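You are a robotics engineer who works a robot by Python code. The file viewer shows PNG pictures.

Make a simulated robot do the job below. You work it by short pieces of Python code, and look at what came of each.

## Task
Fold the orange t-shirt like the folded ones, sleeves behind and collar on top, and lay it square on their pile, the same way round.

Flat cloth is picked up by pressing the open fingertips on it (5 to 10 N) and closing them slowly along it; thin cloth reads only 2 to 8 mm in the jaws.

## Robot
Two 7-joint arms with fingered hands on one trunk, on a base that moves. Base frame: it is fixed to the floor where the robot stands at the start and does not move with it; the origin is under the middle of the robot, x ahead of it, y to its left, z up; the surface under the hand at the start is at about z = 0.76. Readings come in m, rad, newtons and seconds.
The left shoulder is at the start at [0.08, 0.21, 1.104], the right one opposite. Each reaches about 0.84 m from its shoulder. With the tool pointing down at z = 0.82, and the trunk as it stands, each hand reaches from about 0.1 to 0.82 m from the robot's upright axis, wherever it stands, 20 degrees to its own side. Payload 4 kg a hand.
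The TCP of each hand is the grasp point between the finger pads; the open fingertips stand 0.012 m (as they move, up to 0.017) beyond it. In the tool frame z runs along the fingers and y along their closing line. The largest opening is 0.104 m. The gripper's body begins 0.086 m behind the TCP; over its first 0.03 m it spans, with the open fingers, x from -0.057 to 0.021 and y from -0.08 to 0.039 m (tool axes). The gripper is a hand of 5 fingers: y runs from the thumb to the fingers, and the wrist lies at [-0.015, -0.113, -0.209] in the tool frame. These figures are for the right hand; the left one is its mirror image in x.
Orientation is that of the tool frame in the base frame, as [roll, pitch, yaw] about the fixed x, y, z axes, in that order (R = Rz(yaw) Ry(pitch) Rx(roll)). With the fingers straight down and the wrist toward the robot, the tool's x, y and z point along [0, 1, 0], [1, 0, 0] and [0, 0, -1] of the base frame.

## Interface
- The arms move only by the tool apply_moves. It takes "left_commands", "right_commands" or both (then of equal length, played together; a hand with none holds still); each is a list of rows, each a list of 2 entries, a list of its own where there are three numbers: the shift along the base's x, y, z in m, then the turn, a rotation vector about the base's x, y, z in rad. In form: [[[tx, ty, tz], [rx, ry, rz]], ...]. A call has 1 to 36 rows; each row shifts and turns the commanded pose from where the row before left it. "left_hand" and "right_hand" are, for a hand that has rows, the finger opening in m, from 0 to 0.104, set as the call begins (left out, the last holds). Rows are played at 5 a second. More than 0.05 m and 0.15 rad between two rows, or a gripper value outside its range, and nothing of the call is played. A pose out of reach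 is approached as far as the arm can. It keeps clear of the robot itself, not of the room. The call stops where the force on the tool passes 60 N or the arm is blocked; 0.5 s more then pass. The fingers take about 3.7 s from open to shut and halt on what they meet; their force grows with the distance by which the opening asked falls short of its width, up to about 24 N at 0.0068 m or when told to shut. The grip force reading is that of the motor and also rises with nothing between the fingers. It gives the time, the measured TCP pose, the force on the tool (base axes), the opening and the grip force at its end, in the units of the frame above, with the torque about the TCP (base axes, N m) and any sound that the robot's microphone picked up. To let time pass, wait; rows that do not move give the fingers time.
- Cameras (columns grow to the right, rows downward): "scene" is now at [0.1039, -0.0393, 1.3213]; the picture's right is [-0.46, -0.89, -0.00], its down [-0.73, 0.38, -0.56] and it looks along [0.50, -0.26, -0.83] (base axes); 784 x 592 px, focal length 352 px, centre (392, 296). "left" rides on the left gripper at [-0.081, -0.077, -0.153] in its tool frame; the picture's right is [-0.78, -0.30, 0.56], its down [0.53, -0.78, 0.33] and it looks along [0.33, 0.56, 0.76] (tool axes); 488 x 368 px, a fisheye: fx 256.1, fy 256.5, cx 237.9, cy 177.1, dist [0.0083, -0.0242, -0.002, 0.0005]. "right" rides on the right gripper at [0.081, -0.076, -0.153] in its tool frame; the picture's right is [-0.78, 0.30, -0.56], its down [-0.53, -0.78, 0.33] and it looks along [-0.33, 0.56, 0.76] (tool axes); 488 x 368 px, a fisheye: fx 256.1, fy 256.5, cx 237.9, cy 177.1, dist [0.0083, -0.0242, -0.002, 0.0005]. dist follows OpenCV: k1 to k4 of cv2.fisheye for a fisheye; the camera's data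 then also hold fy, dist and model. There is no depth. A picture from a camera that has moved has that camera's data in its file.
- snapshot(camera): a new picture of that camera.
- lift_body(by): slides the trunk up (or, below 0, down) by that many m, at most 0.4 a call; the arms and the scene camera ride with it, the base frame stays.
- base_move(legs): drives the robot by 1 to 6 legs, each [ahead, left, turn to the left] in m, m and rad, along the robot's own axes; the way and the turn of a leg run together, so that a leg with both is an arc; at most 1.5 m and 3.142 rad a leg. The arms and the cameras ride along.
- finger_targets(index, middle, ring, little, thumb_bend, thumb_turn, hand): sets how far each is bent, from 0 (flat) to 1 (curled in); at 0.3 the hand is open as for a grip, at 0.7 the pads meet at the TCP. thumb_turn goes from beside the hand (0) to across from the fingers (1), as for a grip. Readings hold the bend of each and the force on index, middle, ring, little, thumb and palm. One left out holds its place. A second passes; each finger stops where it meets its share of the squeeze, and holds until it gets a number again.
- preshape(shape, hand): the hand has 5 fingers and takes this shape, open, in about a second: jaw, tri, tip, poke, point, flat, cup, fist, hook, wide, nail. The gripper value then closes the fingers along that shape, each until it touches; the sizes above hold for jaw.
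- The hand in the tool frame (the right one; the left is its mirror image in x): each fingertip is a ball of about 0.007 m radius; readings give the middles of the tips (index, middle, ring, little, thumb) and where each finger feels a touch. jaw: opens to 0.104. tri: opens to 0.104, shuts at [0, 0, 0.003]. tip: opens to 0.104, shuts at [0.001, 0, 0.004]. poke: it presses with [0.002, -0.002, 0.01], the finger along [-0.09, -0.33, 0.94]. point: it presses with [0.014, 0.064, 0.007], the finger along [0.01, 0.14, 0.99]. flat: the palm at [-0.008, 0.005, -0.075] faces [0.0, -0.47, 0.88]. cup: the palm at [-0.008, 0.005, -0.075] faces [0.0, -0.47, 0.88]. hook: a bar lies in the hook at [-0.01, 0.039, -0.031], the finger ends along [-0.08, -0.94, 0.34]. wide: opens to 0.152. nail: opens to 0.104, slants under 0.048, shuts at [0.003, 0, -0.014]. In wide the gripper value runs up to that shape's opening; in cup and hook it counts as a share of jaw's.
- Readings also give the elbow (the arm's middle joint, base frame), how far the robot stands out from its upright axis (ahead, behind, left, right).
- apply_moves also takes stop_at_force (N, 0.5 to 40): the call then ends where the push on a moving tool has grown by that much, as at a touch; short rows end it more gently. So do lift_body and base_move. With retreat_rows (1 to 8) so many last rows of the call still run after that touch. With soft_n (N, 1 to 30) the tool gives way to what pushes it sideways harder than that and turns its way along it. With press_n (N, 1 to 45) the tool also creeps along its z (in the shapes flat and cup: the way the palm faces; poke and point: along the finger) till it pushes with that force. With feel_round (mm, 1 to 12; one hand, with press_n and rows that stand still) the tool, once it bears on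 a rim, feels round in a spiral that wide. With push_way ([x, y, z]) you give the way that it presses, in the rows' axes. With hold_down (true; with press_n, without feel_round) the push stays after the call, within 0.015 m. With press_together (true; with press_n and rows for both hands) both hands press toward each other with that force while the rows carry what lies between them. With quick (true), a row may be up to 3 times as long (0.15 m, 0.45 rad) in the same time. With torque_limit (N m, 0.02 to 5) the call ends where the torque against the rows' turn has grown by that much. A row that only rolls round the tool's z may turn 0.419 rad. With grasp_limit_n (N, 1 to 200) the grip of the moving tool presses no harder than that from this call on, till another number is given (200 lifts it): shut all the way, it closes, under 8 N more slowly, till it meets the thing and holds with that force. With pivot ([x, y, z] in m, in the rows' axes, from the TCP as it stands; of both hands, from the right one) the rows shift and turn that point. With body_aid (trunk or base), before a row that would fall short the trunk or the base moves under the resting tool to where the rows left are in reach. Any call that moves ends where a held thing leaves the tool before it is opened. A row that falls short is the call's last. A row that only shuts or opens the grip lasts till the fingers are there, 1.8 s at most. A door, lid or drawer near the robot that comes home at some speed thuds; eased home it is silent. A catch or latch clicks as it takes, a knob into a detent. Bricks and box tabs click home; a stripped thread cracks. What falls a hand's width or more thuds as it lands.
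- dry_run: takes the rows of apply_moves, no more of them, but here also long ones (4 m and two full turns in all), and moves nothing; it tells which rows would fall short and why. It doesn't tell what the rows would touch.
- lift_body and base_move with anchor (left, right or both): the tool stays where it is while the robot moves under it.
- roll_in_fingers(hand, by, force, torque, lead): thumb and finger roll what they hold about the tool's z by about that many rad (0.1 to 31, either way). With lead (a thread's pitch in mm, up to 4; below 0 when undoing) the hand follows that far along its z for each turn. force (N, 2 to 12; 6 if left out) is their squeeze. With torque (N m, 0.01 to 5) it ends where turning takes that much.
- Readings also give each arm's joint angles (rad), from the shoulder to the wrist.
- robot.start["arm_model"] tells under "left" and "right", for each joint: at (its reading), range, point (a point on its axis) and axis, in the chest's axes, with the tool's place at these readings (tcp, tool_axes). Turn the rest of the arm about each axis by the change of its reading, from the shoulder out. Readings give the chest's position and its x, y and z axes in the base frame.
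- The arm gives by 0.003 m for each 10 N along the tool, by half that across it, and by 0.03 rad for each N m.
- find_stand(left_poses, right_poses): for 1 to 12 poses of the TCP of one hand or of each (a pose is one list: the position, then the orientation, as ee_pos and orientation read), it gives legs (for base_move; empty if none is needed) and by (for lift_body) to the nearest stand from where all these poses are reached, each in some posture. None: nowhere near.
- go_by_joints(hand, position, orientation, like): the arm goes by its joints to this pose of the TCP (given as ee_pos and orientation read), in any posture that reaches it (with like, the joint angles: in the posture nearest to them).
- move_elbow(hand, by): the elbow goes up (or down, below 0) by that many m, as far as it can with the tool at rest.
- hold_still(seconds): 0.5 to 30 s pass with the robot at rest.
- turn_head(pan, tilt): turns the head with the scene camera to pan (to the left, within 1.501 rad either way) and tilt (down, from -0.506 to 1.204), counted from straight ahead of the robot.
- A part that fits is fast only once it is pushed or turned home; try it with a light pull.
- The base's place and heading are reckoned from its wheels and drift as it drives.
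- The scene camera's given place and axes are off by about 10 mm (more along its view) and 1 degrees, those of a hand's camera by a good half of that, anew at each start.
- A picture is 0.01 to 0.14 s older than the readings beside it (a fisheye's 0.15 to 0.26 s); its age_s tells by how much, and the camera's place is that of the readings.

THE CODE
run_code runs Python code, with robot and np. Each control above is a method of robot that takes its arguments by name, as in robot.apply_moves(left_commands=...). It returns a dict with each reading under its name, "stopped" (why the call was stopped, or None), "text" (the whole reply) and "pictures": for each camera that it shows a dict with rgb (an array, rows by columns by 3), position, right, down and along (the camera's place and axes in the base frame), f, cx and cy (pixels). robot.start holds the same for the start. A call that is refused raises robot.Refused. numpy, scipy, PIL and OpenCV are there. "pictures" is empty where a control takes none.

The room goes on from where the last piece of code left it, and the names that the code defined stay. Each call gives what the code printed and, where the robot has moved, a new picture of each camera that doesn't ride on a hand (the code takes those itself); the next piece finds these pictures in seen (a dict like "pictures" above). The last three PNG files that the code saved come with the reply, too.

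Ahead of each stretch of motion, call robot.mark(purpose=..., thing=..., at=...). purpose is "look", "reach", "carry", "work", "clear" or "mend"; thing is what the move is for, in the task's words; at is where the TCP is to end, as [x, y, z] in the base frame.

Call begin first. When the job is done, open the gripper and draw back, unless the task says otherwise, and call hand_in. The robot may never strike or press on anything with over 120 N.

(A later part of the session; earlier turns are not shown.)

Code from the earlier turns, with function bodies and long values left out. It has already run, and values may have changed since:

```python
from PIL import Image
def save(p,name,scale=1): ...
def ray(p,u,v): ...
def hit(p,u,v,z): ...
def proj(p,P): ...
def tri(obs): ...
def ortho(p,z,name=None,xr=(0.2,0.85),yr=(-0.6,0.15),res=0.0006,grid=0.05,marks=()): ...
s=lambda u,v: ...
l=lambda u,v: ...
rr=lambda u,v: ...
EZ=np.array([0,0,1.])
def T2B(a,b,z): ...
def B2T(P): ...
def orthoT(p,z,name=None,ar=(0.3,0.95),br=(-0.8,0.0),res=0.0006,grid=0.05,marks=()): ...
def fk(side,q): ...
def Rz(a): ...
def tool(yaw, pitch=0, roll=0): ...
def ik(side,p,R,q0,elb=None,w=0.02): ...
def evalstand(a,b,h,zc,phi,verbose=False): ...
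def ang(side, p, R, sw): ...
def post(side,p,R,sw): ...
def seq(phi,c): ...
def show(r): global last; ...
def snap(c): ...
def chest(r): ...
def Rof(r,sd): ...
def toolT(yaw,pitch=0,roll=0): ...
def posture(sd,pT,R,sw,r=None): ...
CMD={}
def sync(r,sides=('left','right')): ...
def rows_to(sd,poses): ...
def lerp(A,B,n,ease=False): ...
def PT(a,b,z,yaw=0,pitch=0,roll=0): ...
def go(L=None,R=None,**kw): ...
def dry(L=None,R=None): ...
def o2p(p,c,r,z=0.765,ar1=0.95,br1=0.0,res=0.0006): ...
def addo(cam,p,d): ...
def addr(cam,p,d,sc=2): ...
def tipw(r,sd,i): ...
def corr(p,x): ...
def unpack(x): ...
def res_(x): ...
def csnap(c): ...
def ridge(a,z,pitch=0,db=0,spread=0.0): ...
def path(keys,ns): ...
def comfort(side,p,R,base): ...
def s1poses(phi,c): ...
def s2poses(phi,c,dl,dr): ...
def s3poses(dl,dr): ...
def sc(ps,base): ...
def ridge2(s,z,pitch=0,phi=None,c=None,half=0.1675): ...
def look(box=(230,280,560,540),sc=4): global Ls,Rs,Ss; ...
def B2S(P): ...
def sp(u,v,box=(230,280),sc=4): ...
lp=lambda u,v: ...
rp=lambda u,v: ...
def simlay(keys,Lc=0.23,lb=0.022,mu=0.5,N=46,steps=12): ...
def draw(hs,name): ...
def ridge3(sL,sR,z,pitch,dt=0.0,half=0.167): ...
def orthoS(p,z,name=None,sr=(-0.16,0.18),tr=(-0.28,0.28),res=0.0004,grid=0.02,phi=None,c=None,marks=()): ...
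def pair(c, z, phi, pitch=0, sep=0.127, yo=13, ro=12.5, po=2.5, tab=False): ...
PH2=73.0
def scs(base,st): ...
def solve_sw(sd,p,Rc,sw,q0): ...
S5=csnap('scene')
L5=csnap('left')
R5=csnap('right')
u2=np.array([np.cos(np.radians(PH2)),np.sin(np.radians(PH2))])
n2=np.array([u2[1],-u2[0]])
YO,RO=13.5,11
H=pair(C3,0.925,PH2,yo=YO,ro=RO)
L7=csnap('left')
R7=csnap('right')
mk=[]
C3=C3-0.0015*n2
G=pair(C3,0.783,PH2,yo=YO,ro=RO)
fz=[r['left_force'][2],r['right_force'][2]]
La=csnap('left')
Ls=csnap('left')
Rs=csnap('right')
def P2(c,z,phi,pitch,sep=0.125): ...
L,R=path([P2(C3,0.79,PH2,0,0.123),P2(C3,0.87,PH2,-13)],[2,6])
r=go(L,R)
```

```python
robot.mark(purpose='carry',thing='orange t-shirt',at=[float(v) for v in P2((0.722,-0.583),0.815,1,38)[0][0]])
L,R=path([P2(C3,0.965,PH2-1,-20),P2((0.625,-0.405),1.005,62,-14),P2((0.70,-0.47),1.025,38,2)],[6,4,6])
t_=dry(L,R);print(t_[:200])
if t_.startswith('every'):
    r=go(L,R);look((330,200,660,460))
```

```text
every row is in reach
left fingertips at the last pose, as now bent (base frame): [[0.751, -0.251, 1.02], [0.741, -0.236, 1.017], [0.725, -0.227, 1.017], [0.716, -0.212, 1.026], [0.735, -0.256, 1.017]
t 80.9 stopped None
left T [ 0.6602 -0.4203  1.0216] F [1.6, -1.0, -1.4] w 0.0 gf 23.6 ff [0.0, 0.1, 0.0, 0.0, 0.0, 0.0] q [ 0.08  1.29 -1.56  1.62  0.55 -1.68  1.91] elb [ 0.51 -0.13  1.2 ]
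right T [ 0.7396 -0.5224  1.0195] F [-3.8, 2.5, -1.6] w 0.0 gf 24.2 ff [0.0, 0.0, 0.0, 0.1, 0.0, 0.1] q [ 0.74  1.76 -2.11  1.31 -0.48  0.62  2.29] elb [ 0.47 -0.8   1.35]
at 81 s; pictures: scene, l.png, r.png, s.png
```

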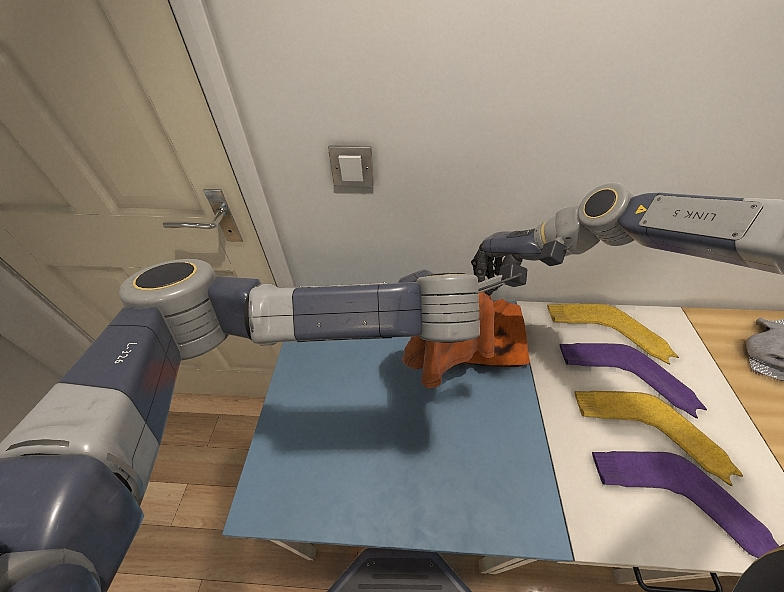

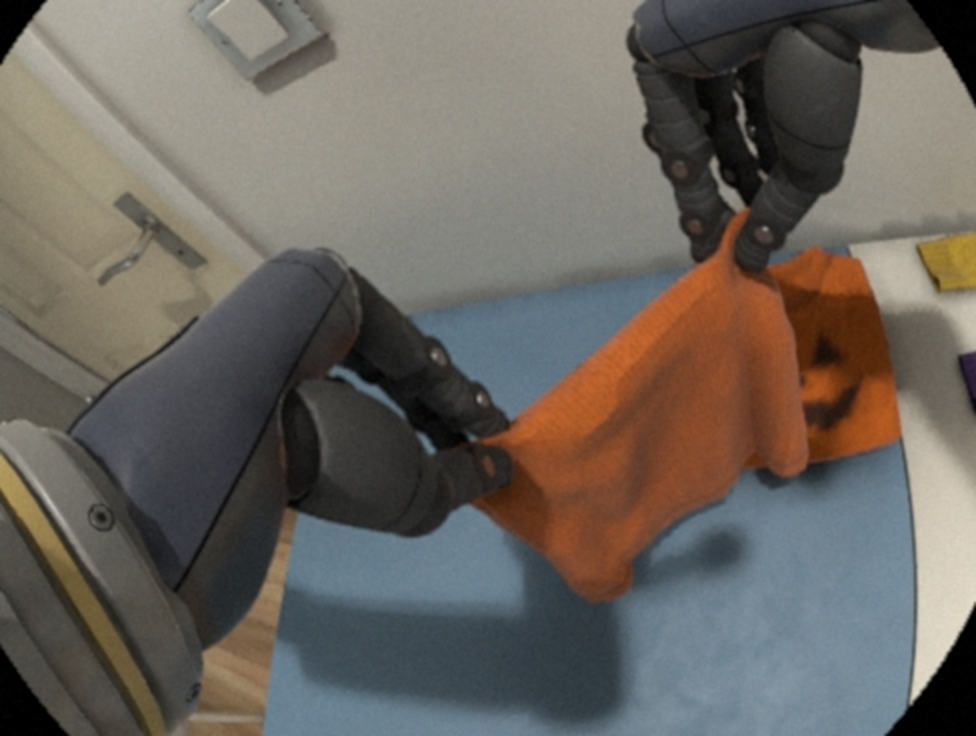

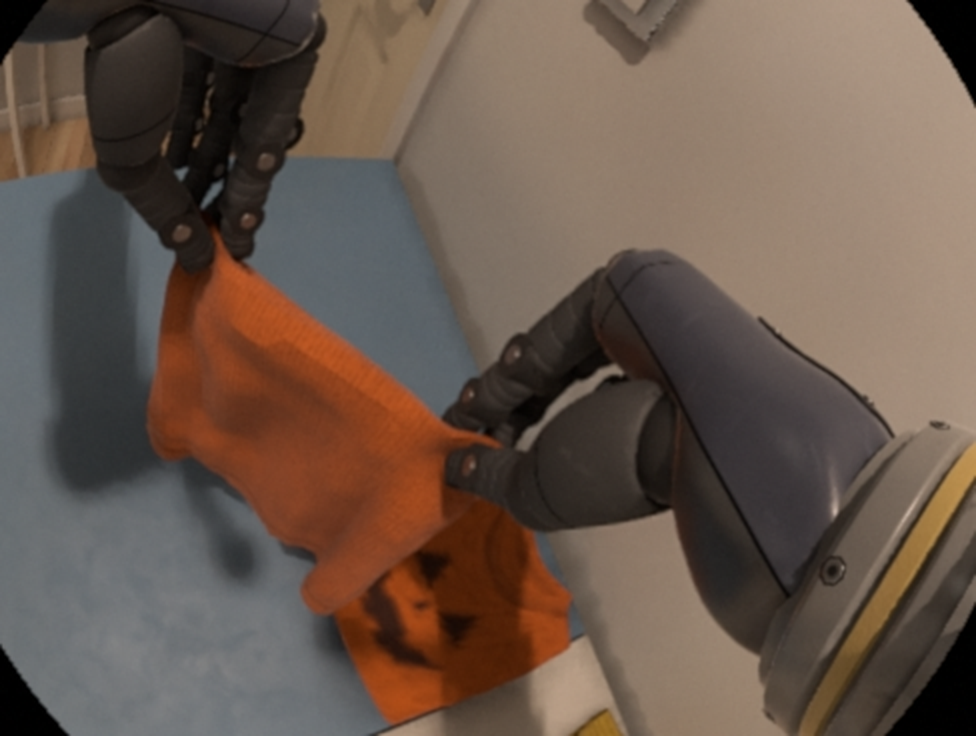

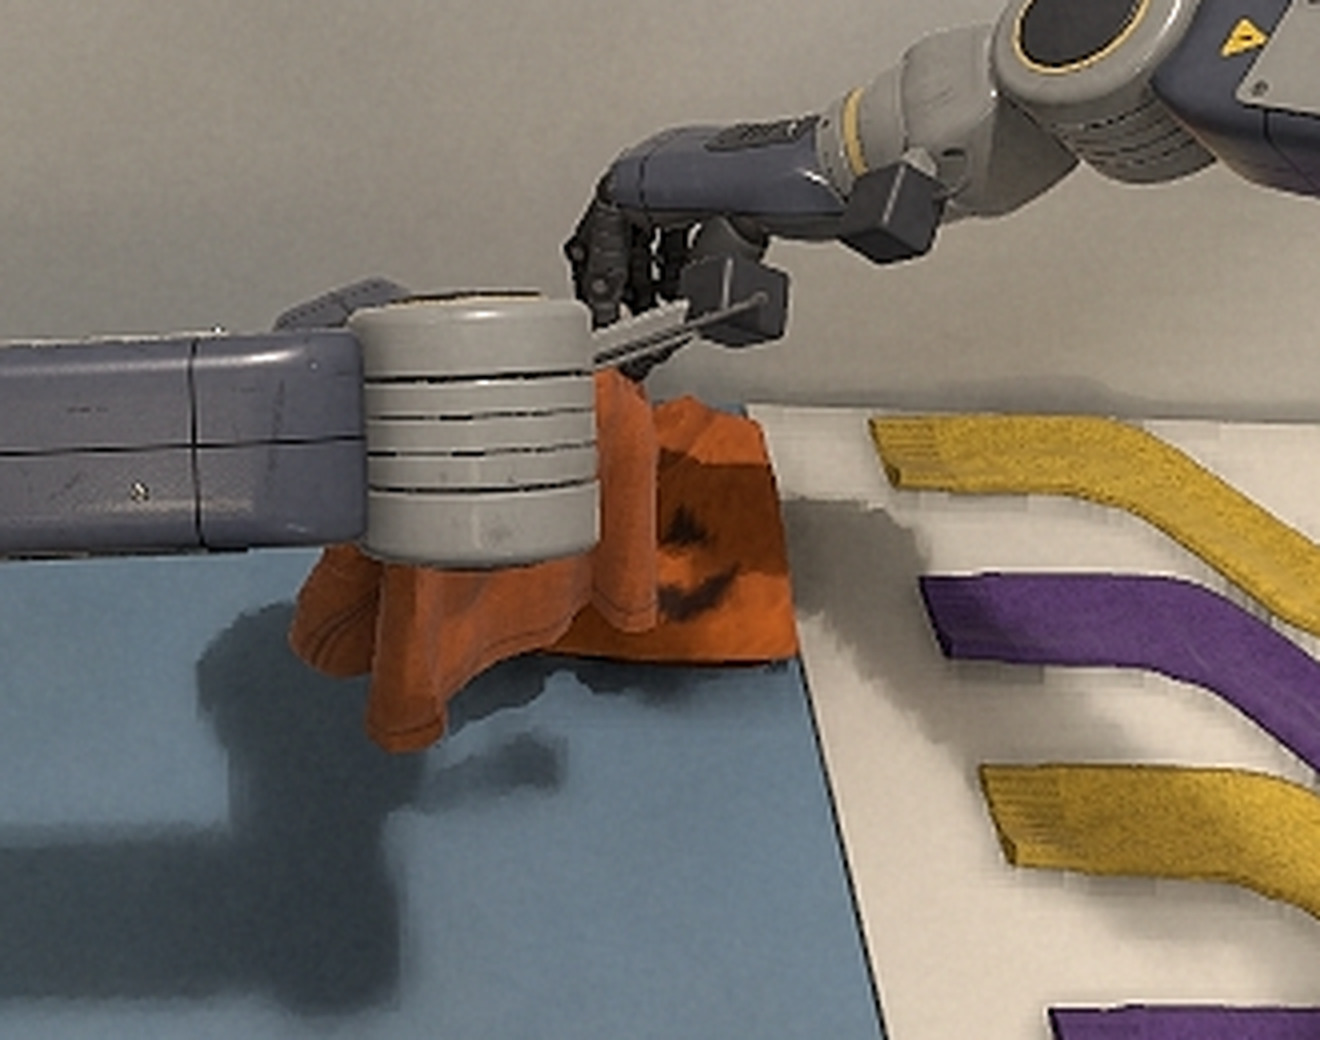

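```python
Ls=csnap('left');Rs=csnap('right');Ss=csnap('scene')
def relR(X,r=None):
    r=r or last
    l_=np.array(r['left_ee_pos']);r_=np.array(r['right_ee_pos']);m_=(l_+r_)/2;n=(r_-l_);n[2]=0;n/=np.linalg.norm(n);u=np.cross(EZ,n);d=X-m_
    return np.round([d@u,d@n,d[2]],3)
bx=(330,200)
for n_,o in dict(hemLcorner=[sp(405,752,bx),lp(600,603),rp(168,461)],hemRcorner=[sp(632,632,bx),lp(790,478),rp(322,614)],hemMid=[sp(540,648,bx),lp(722,497),rp(282,543)]).items():
    X,e=tri(o);print(n_,relR(X),e)
for z in (0.85,0.87,0.89): print('shoulder',relR(hit(*sp(335,678,bx),z)),relR(hit(*sp(292,632,bx),z)))
a=Image.fromarray(Ls['rgb'][90:320,210:430]).resize((880,920),Image.BICUBIC)
b=Image.fromarray(Rs['rgb'][90:320,50:270]).resize((880,920),Image.BICUBIC)
c=Image.new('RGB',(1760,920));c.paste(a,(0,0));c.paste(b,(880,0));c.save('l.png')
a=orthoT(S5,0.793,None,ar=(0.68,0.95),br=(-0.70,-0.46),res=0.0004,grid=0.02)
b=orthoT(L5,0.793,None,ar=(0.68,0.95),br=(-0.70,-0.46),res=0.0004,grid=0.02)
d=orthoT(R5,0.793,None,ar=(0.68,0.95),br=(-0.70,-0.46),res=0.0004,grid=0.02)
c=Image.new('RGB',(a.width*3,a.height));c.paste(a,(0,0));c.paste(b,(a.width,0));c.paste(d,(2*a.width,0));c.save('r.png')
```

```text
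hemLcorner [-0.042 -0.078 -0.188] [np.float64(0.0041), np.float64(0.0095), np.float64(0.0094)]
hemRcorner [-0.057  0.067 -0.182] [np.float64(0.0046), np.float64(0.0062), np.float64(0.0061)]
hemMid [-0.034  0.022 -0.188] [np.float64(0.004), np.float64(0.0034), np.float64(0.0038)]
shoulder [ 0.009 -0.087 -0.171] [ 0.045 -0.091 -0.171]
shoulder [ 0.    -0.095 -0.151] [ 0.035 -0.098 -0.151]
shoulder [-0.008 -0.102 -0.131] [ 0.025 -0.105 -0.131]
at 81 s; pictures: l.png, r.png
```

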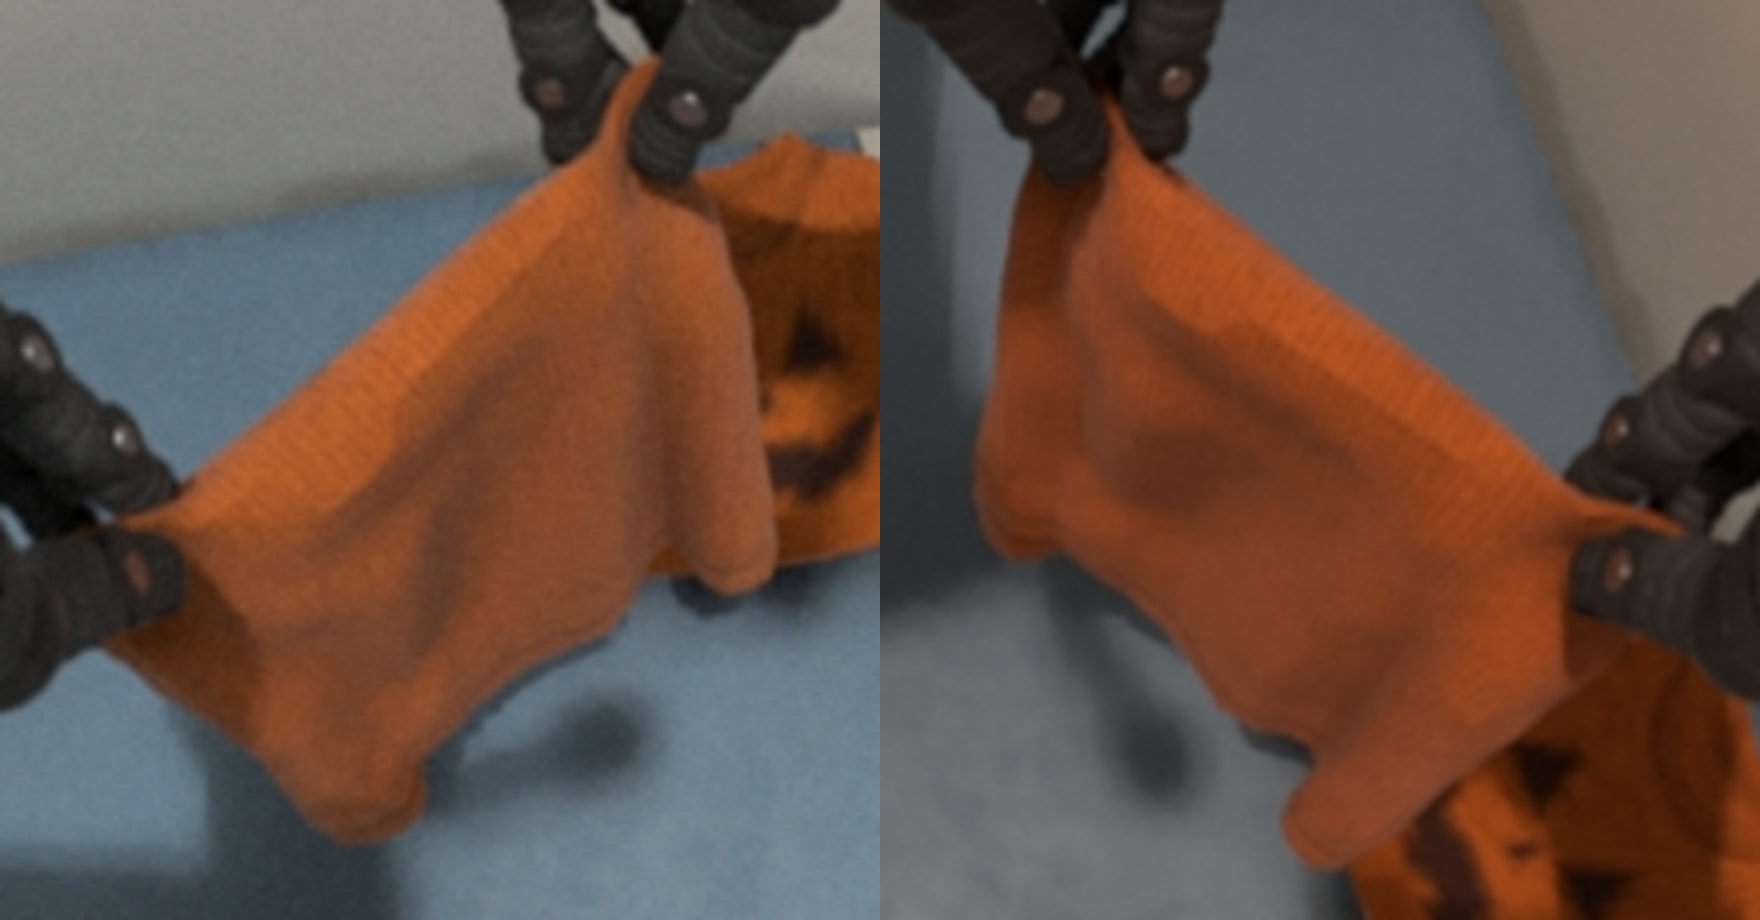

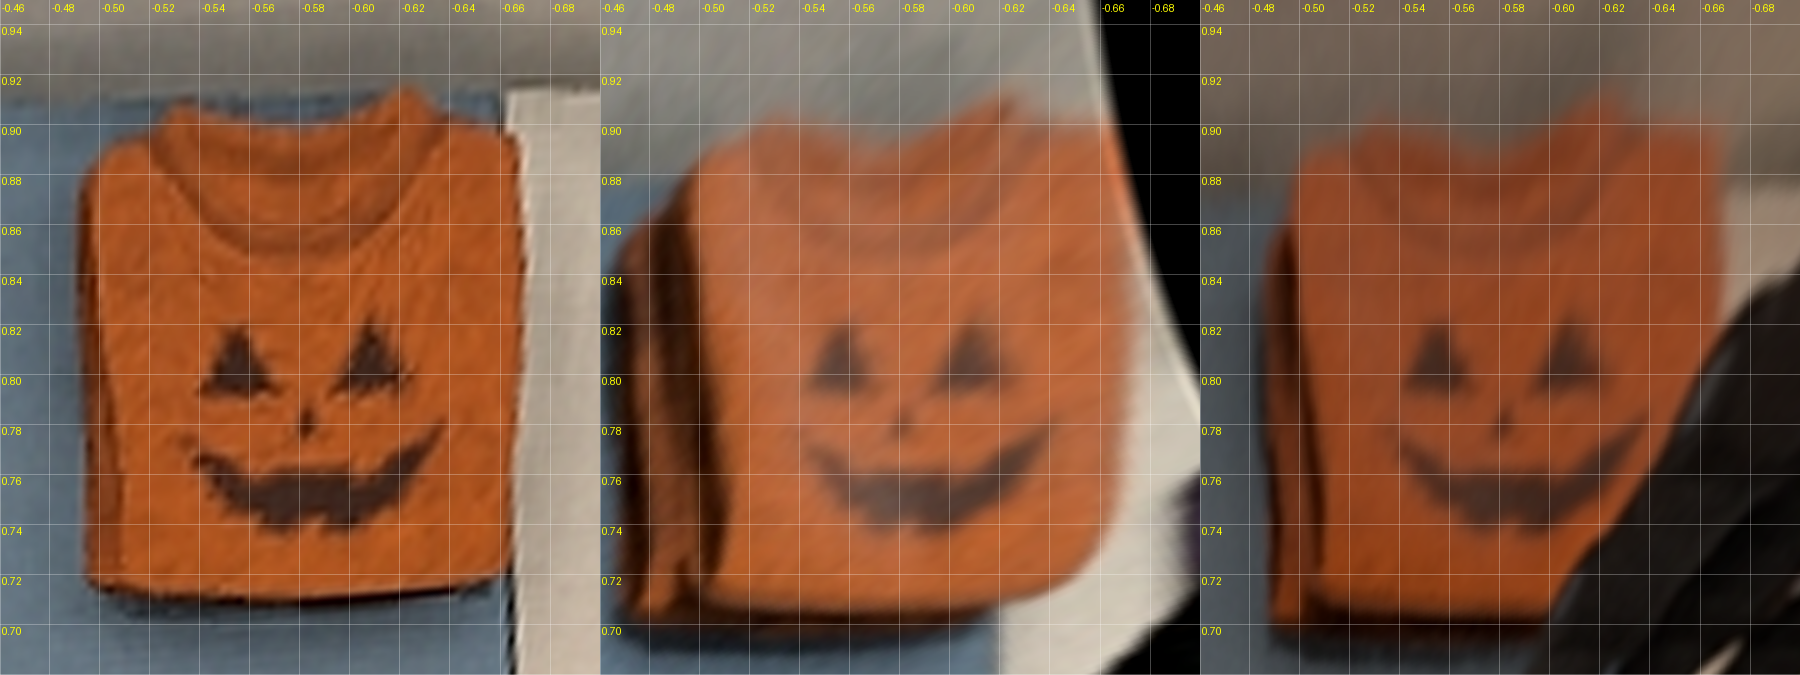

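```python
BP=-0.582
L,R=path([P2((0.79,-0.545),1.03,16,27),P2((0.875,BP),1.02,1,55)],[7,8])
t_=dry(L,R);print(t_)
rest=[P2((0.91,BP),1.0,1,58),P2((0.89,BP),0.96,1,55),P2((0.80,BP),0.90,1,46),P2((0.722,BP),0.815,1,38)]
print(dry(L+[x[0] for x in rest],R+[x[1] for x in rest]))
if t_.startswith('every'):
    r=go(L,R);look((350,170,680,430))
```

```text
every row is in reach
left fingertips at the last pose, as now bent (base frame): [[0.978, -0.3, 1.017], [0.977, -0.283, 1.02], [0.973, -0.264, 1.019], [0.965, -0.25, 1.029], [0.969, -0.293, 1.007]]
right fingertips at the last pose, as now bent (base frame): [[1.01, -0.404, 1.017], [1.021, -0.419, 1.021], [1.022, -0.439, 1.017], [1.021, -0.455, 1.027], [1.006, -0.417, 1.006]]
every row is in reach
left fingertips at the last pose, as now bent (base frame): [[0.83, -0.337, 0.811], [0.829, -0.32, 0.812], [0.824, -0.301, 0.812], [0.82, -0.286, 0.823], [0.818, -0.331, 0.804]]
right fingertips at the last pose, as now bent (base frame): [[0.862, -0.441, 0.81], [0.874, -0.456, 0.812], [0.874, -0.476, 0.81], [0.876, -0.491, 0.82], [0.855, -0.455, 0.802]]
t 85.4 stopped None
left T [ 0.873  -0.5191  1.017 ] F [-0.1, -0.4, -1.9] w 0.0 gf 23.9 ff [0.0, 0.0, 0.0, 0.0, 0.0, 0.0] q [-0.24  1.23 -1.96  0.73 -0.54 -0.85  2.24] elb [ 0.51 -0.22  1.19]
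right T [ 0.8766 -0.6468  1.0157] F [0.4, 0.0, -1.7] w 0.0 gf 24.1 ff [0.0, 0.0, 0.0, 0.1, 0.0, 0.1] q [ 0.95  0.66 -1.05  1.15 -0.73  0.29  1.2 ] elb [ 0.35 -0.75  1.04]
at 86 s; pictures: scene, l.png, r.png, s.png
```

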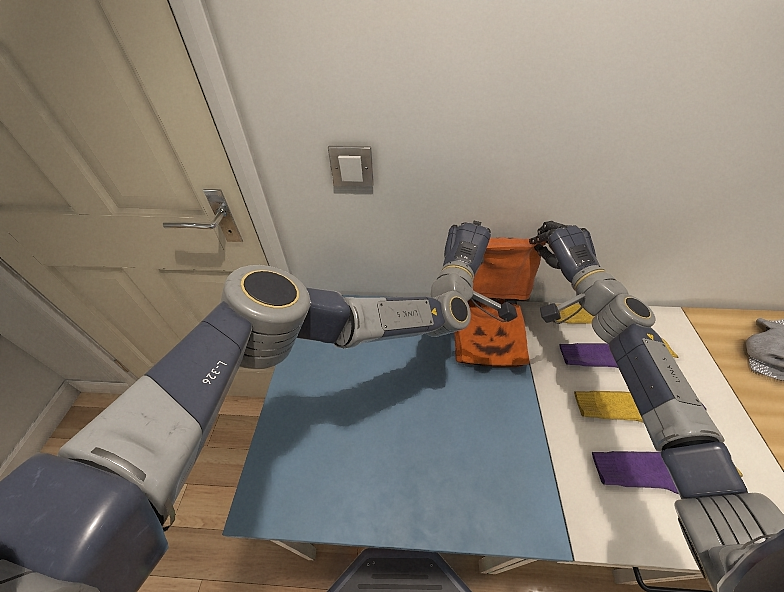

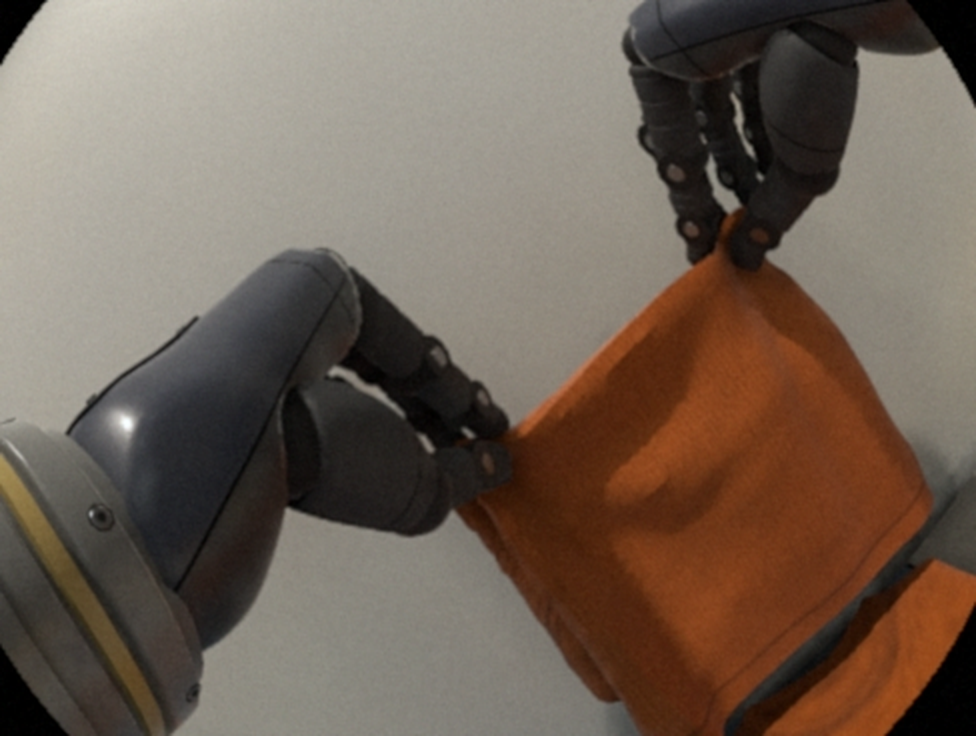

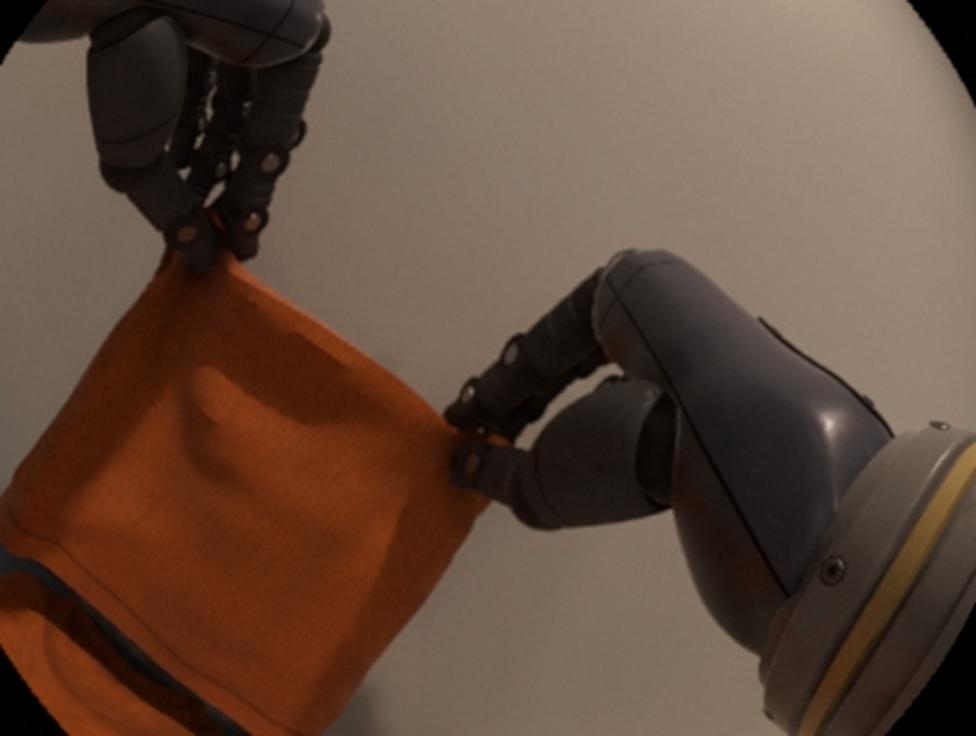

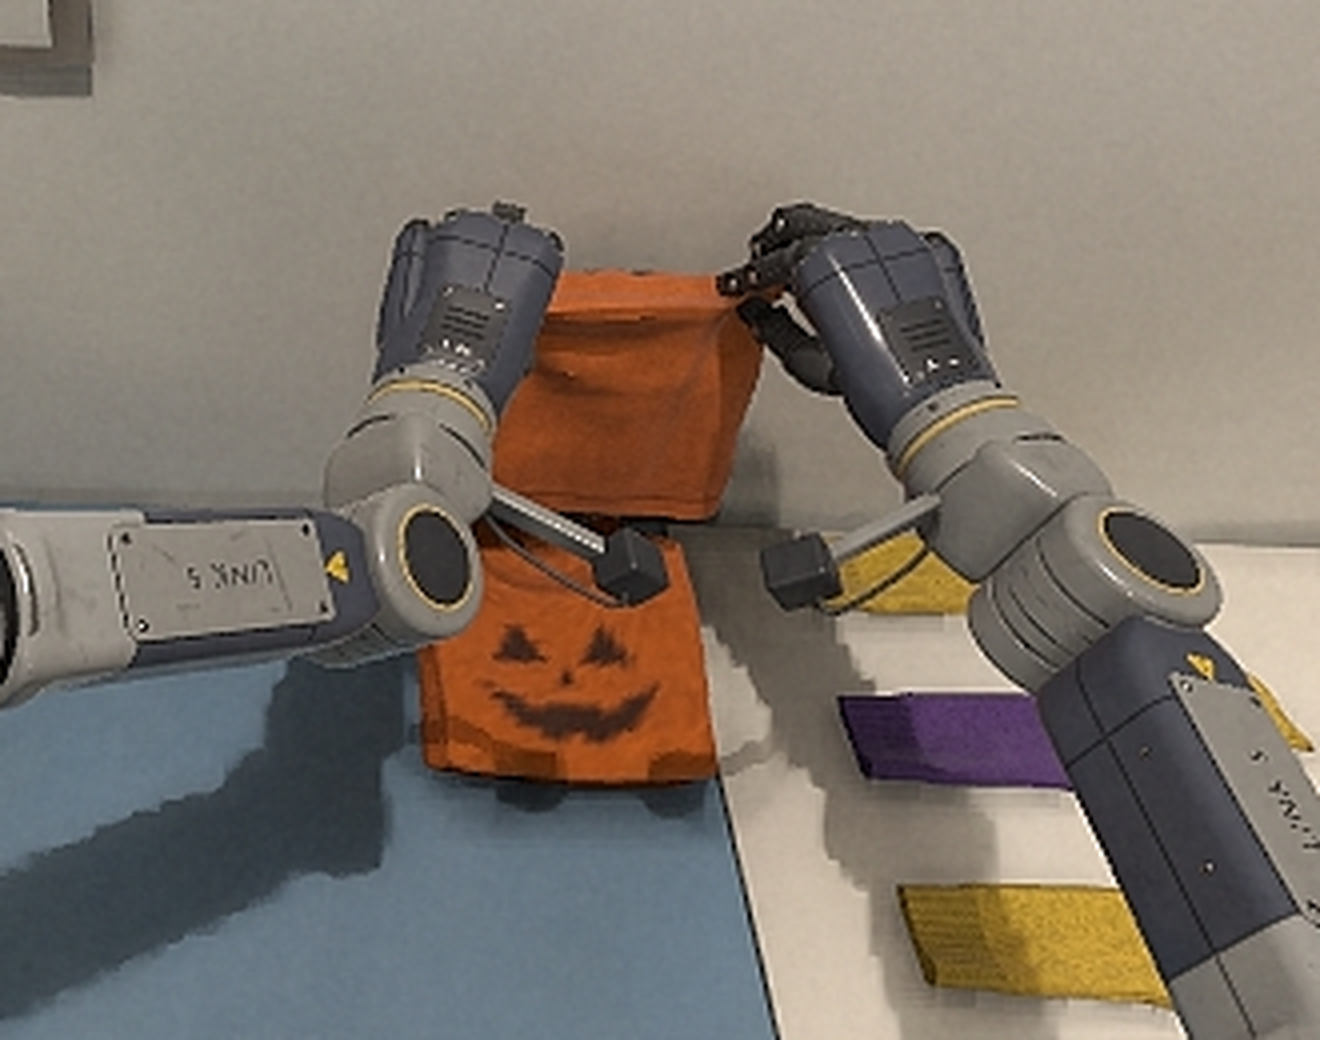

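```python
bx=(350,170)
def hitA(o,a):
    p,u_,v_=o;d=B2T(ray(p,u_,v_));c=B2T(p['position']);return c+d*(a-c[0])/d[0]
def curve(pts,f,a): return np.array([hitA(f(*q),a) for q in pts])
cs=[(500,513),(560,513),(620,515),(680,521),(708,520),(718,514)]
cl=[(728,724),(742,698),(790,655),(850,604),(905,545),(932,510)]
cr=[(0,545),(40,563),(100,618),(160,670),(215,708),(248,735)]
for a in (0.86,0.875,0.89,0.905):
    print(a)
    for n_,c_ in (('S',curve(cs,lambda u_,v_:sp(u_,v_,bx),a)),('L',curve(cl,lp,a)),('R',curve(cr,rp,a))):
        print('  ',n_,[(round(float(x[1]),3),round(float(x[2]),3)) for x in c_])
X,e=tri([sp(716,517,bx),lp(932,505)]);print(B2T(X),e)
X,e=tri([sp(566,377,bx),lp(655,490),rp(212,420)]);print(B2T(X),e)
for a in (0.90,0.92,0.94): print('shoulderL',np.round(hitA(lp(605,701),a),3))
```

```text
0.86
   S [(-0.539, 0.853), (-0.575, 0.855), (-0.61, 0.857), (-0.647, 0.854), (-0.663, 0.856), (-0.667, 0.862)]
   L [(-0.526, 0.844), (-0.538, 0.854), (-0.566, 0.858), (-0.6, 0.856), (-0.638, 0.856), (-0.659, 0.857)]
   R [(-0.5, 0.825), (-0.528, 0.845), (-0.567, 0.851), (-0.602, 0.853), (-0.63, 0.856), (-0.649, 0.853)]
0.875
   S [(-0.543, 0.836), (-0.579, 0.839), (-0.616, 0.84), (-0.654, 0.837), (-0.67, 0.839), (-0.675, 0.845)]
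   L [(-0.524, 0.828), (-0.537, 0.839), (-0.567, 0.842), (-0.605, 0.841), (-0.645, 0.841), (-0.669, 0.842)]
   R [(-0.489, 0.807), (-0.519, 0.828), (-0.563, 0.834), (-0.6, 0.836), (-0.631, 0.84), (-0.651, 0.837)]
0.89
   S [(-0.546, 0.819), (-0.584, 0.822), (-0.622, 0.823), (-0.66, 0.82), (-0.677, 0.822), (-0.682, 0.829)]
   L [(-0.522, 0.811), (-0.536, 0.823), (-0.569, 0.827), (-0.609, 0.825), (-0.653, 0.825), (-0.678, 0.826)]
   R [(-0.478, 0.788), (-0.511, 0.811), (-0.558, 0.818), (-0.599, 0.82), (-0.632, 0.824), (-0.654, 0.821)]
0.905
   S [(-0.55, 0.802), (-0.589, 0.805), (-0.627, 0.806), (-0.667, 0.803), (-0.684, 0.805), (-0.689, 0.812)]
   L [(-0.52, 0.795), (-0.535, 0.807), (-0.57, 0.812), (-0.613, 0.809), (-0.66, 0.81), (-0.688, 0.811)]
   R [(-0.468, 0.77), (-0.503, 0.794), (-0.553, 0.802), (-0.597, 0.804), (-0.633, 0.808), (-0.656, 0.805)]
[ 0.88960071 -0.68015016  0.8277759 ] [np.float64(0.0012), np.float64(0.0012)]
[ 0.87277268 -0.56081571  0.95973053] [np.float64(0.0027), np.float64(0.0009), np.float64(0.0022)]
shoulderL [ 0.9   -0.481  0.87 ]
shoulderL [ 0.92  -0.475  0.854]
shoulderL [ 0.94  -0.468  0.839]
at 86 s; pictures: none, as the robot has not moved
```

```python
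keys=[P2((0.903,BP),0.995,1,57),P2((0.906,BP),0.967,1,57),P2((0.872,BP),0.949,1,55),P2((0.825,BP),0.915,1,52),P2((0.785,BP),0.878,1,49)]
L,R=path(keys,[3,2,3,4,4])
t_=dry(L,R);print(t_[:100])
if t_.startswith('every'):
    r=go(L,R);look((400,230,620,420),6)
```

```text
every row is in reach
left fingertips at the last pose, as now bent (base frame): [[0.892, -0.321, 0
t 90.8 stopped None
left T [ 0.7834 -0.5182  0.8753] F [2.0, -0.7, -1.8] w 0.0 gf 24.0 ff [0.0, 0.0, 0.0, 0.0, 0.1, 0.0] q [-0.31  0.96 -2.    0.67 -0.64 -0.99  2.37] elb [ 0.47 -0.23  1.12]
right T [ 0.7866 -0.6467  0.8734] F [0.9, 1.7, -0.5] w 0.0 gf 24.1 ff [0.1, 0.1, 0.0, 0.1, 0.0, 0.0] q [ 1.13  0.31 -0.99  1.08 -0.89  0.55  1.02] elb [ 0.28 -0.68  1.  ]
at 91 s; pictures: scene, l.png, r.png, s.png
```

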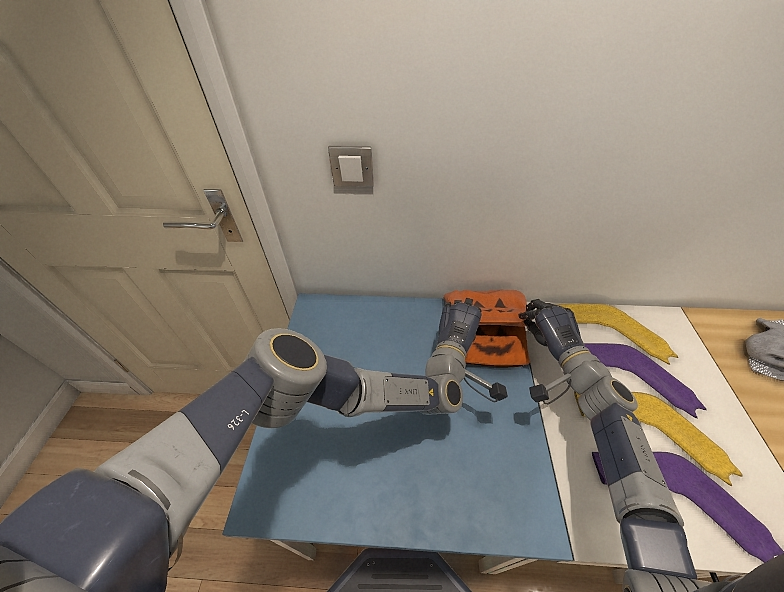

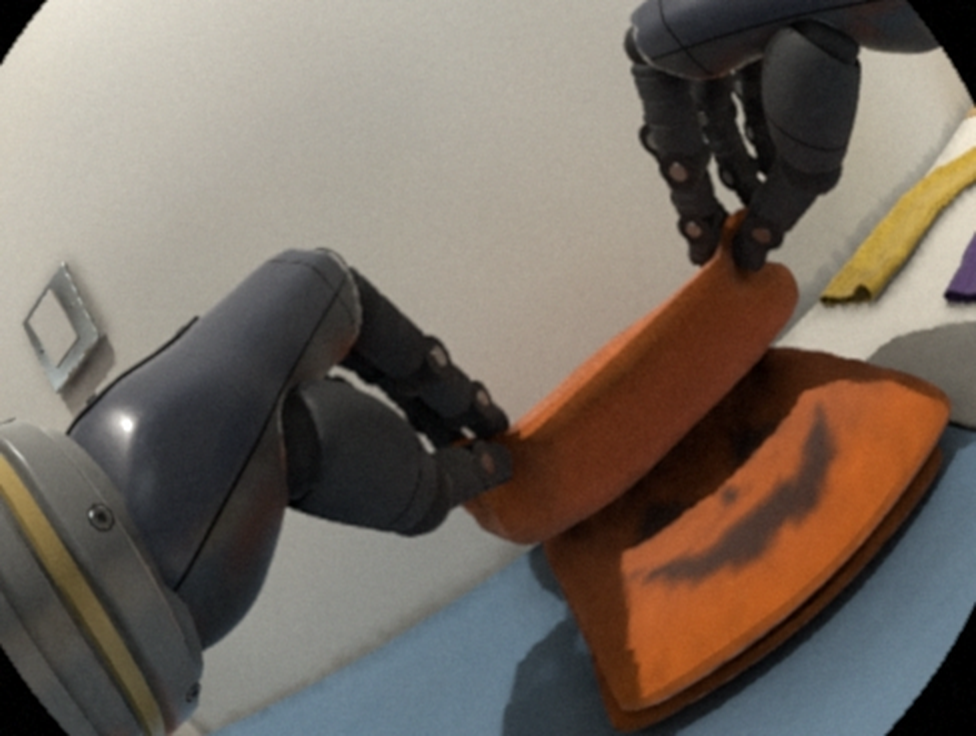

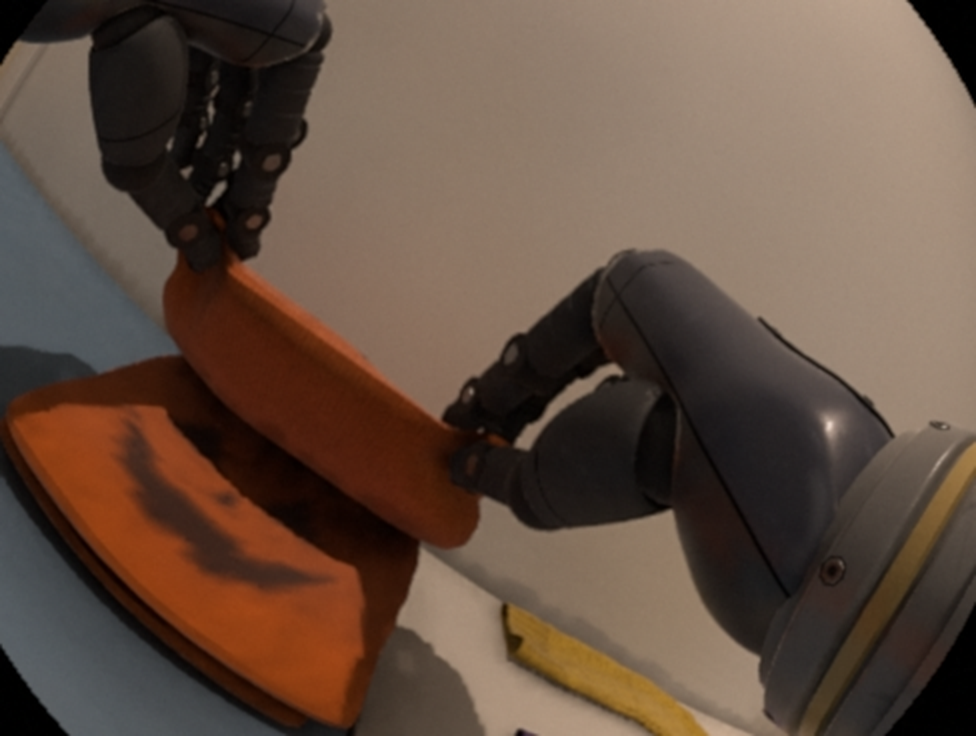

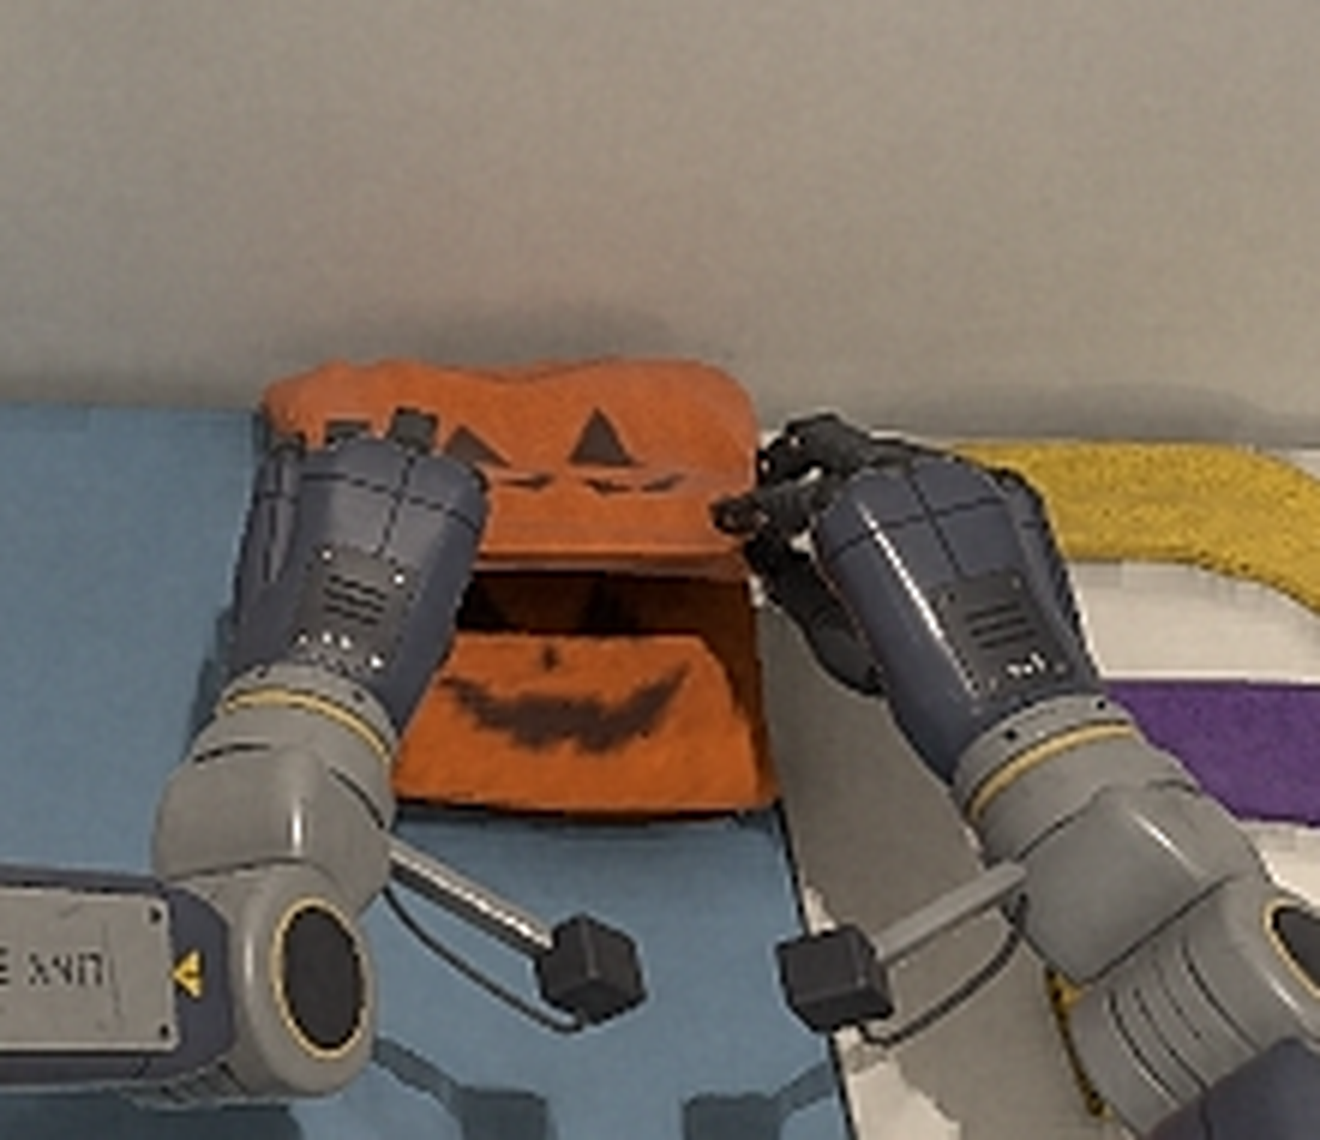

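```python
keys=[P2((0.745,BP),0.848,1,46),P2((0.724,BP),0.822,1,44)]
L,R=path(keys,[5,4])
r=go(L,R);look((400,230,620,420),6)
```

```text
t 93.5 stopped None
left T [ 0.7218 -0.5172  0.8194] F [1.1, -1.1, -0.9] w 0.0 gf 23.9 ff [0.0, 0.1, 0.1, 0.0, 0.0, 0.0] q [-0.32  0.86 -2.01  0.73 -0.62 -1.05  2.37] elb [ 0.46 -0.23  1.1 ]
right T [ 0.7258 -0.646   0.8173] F [0.6, 2.1, 0.9] w 0.0 gf 24.1 ff [0.1, 0.0, 0.0, 0.0, 0.1, 0.0] q [ 1.42  0.13 -1.07  1.1  -1.16  0.68  1.08] elb [ 0.24 -0.64  0.99]
at 94 s; pictures: scene, l.png, r.png, s.png
```

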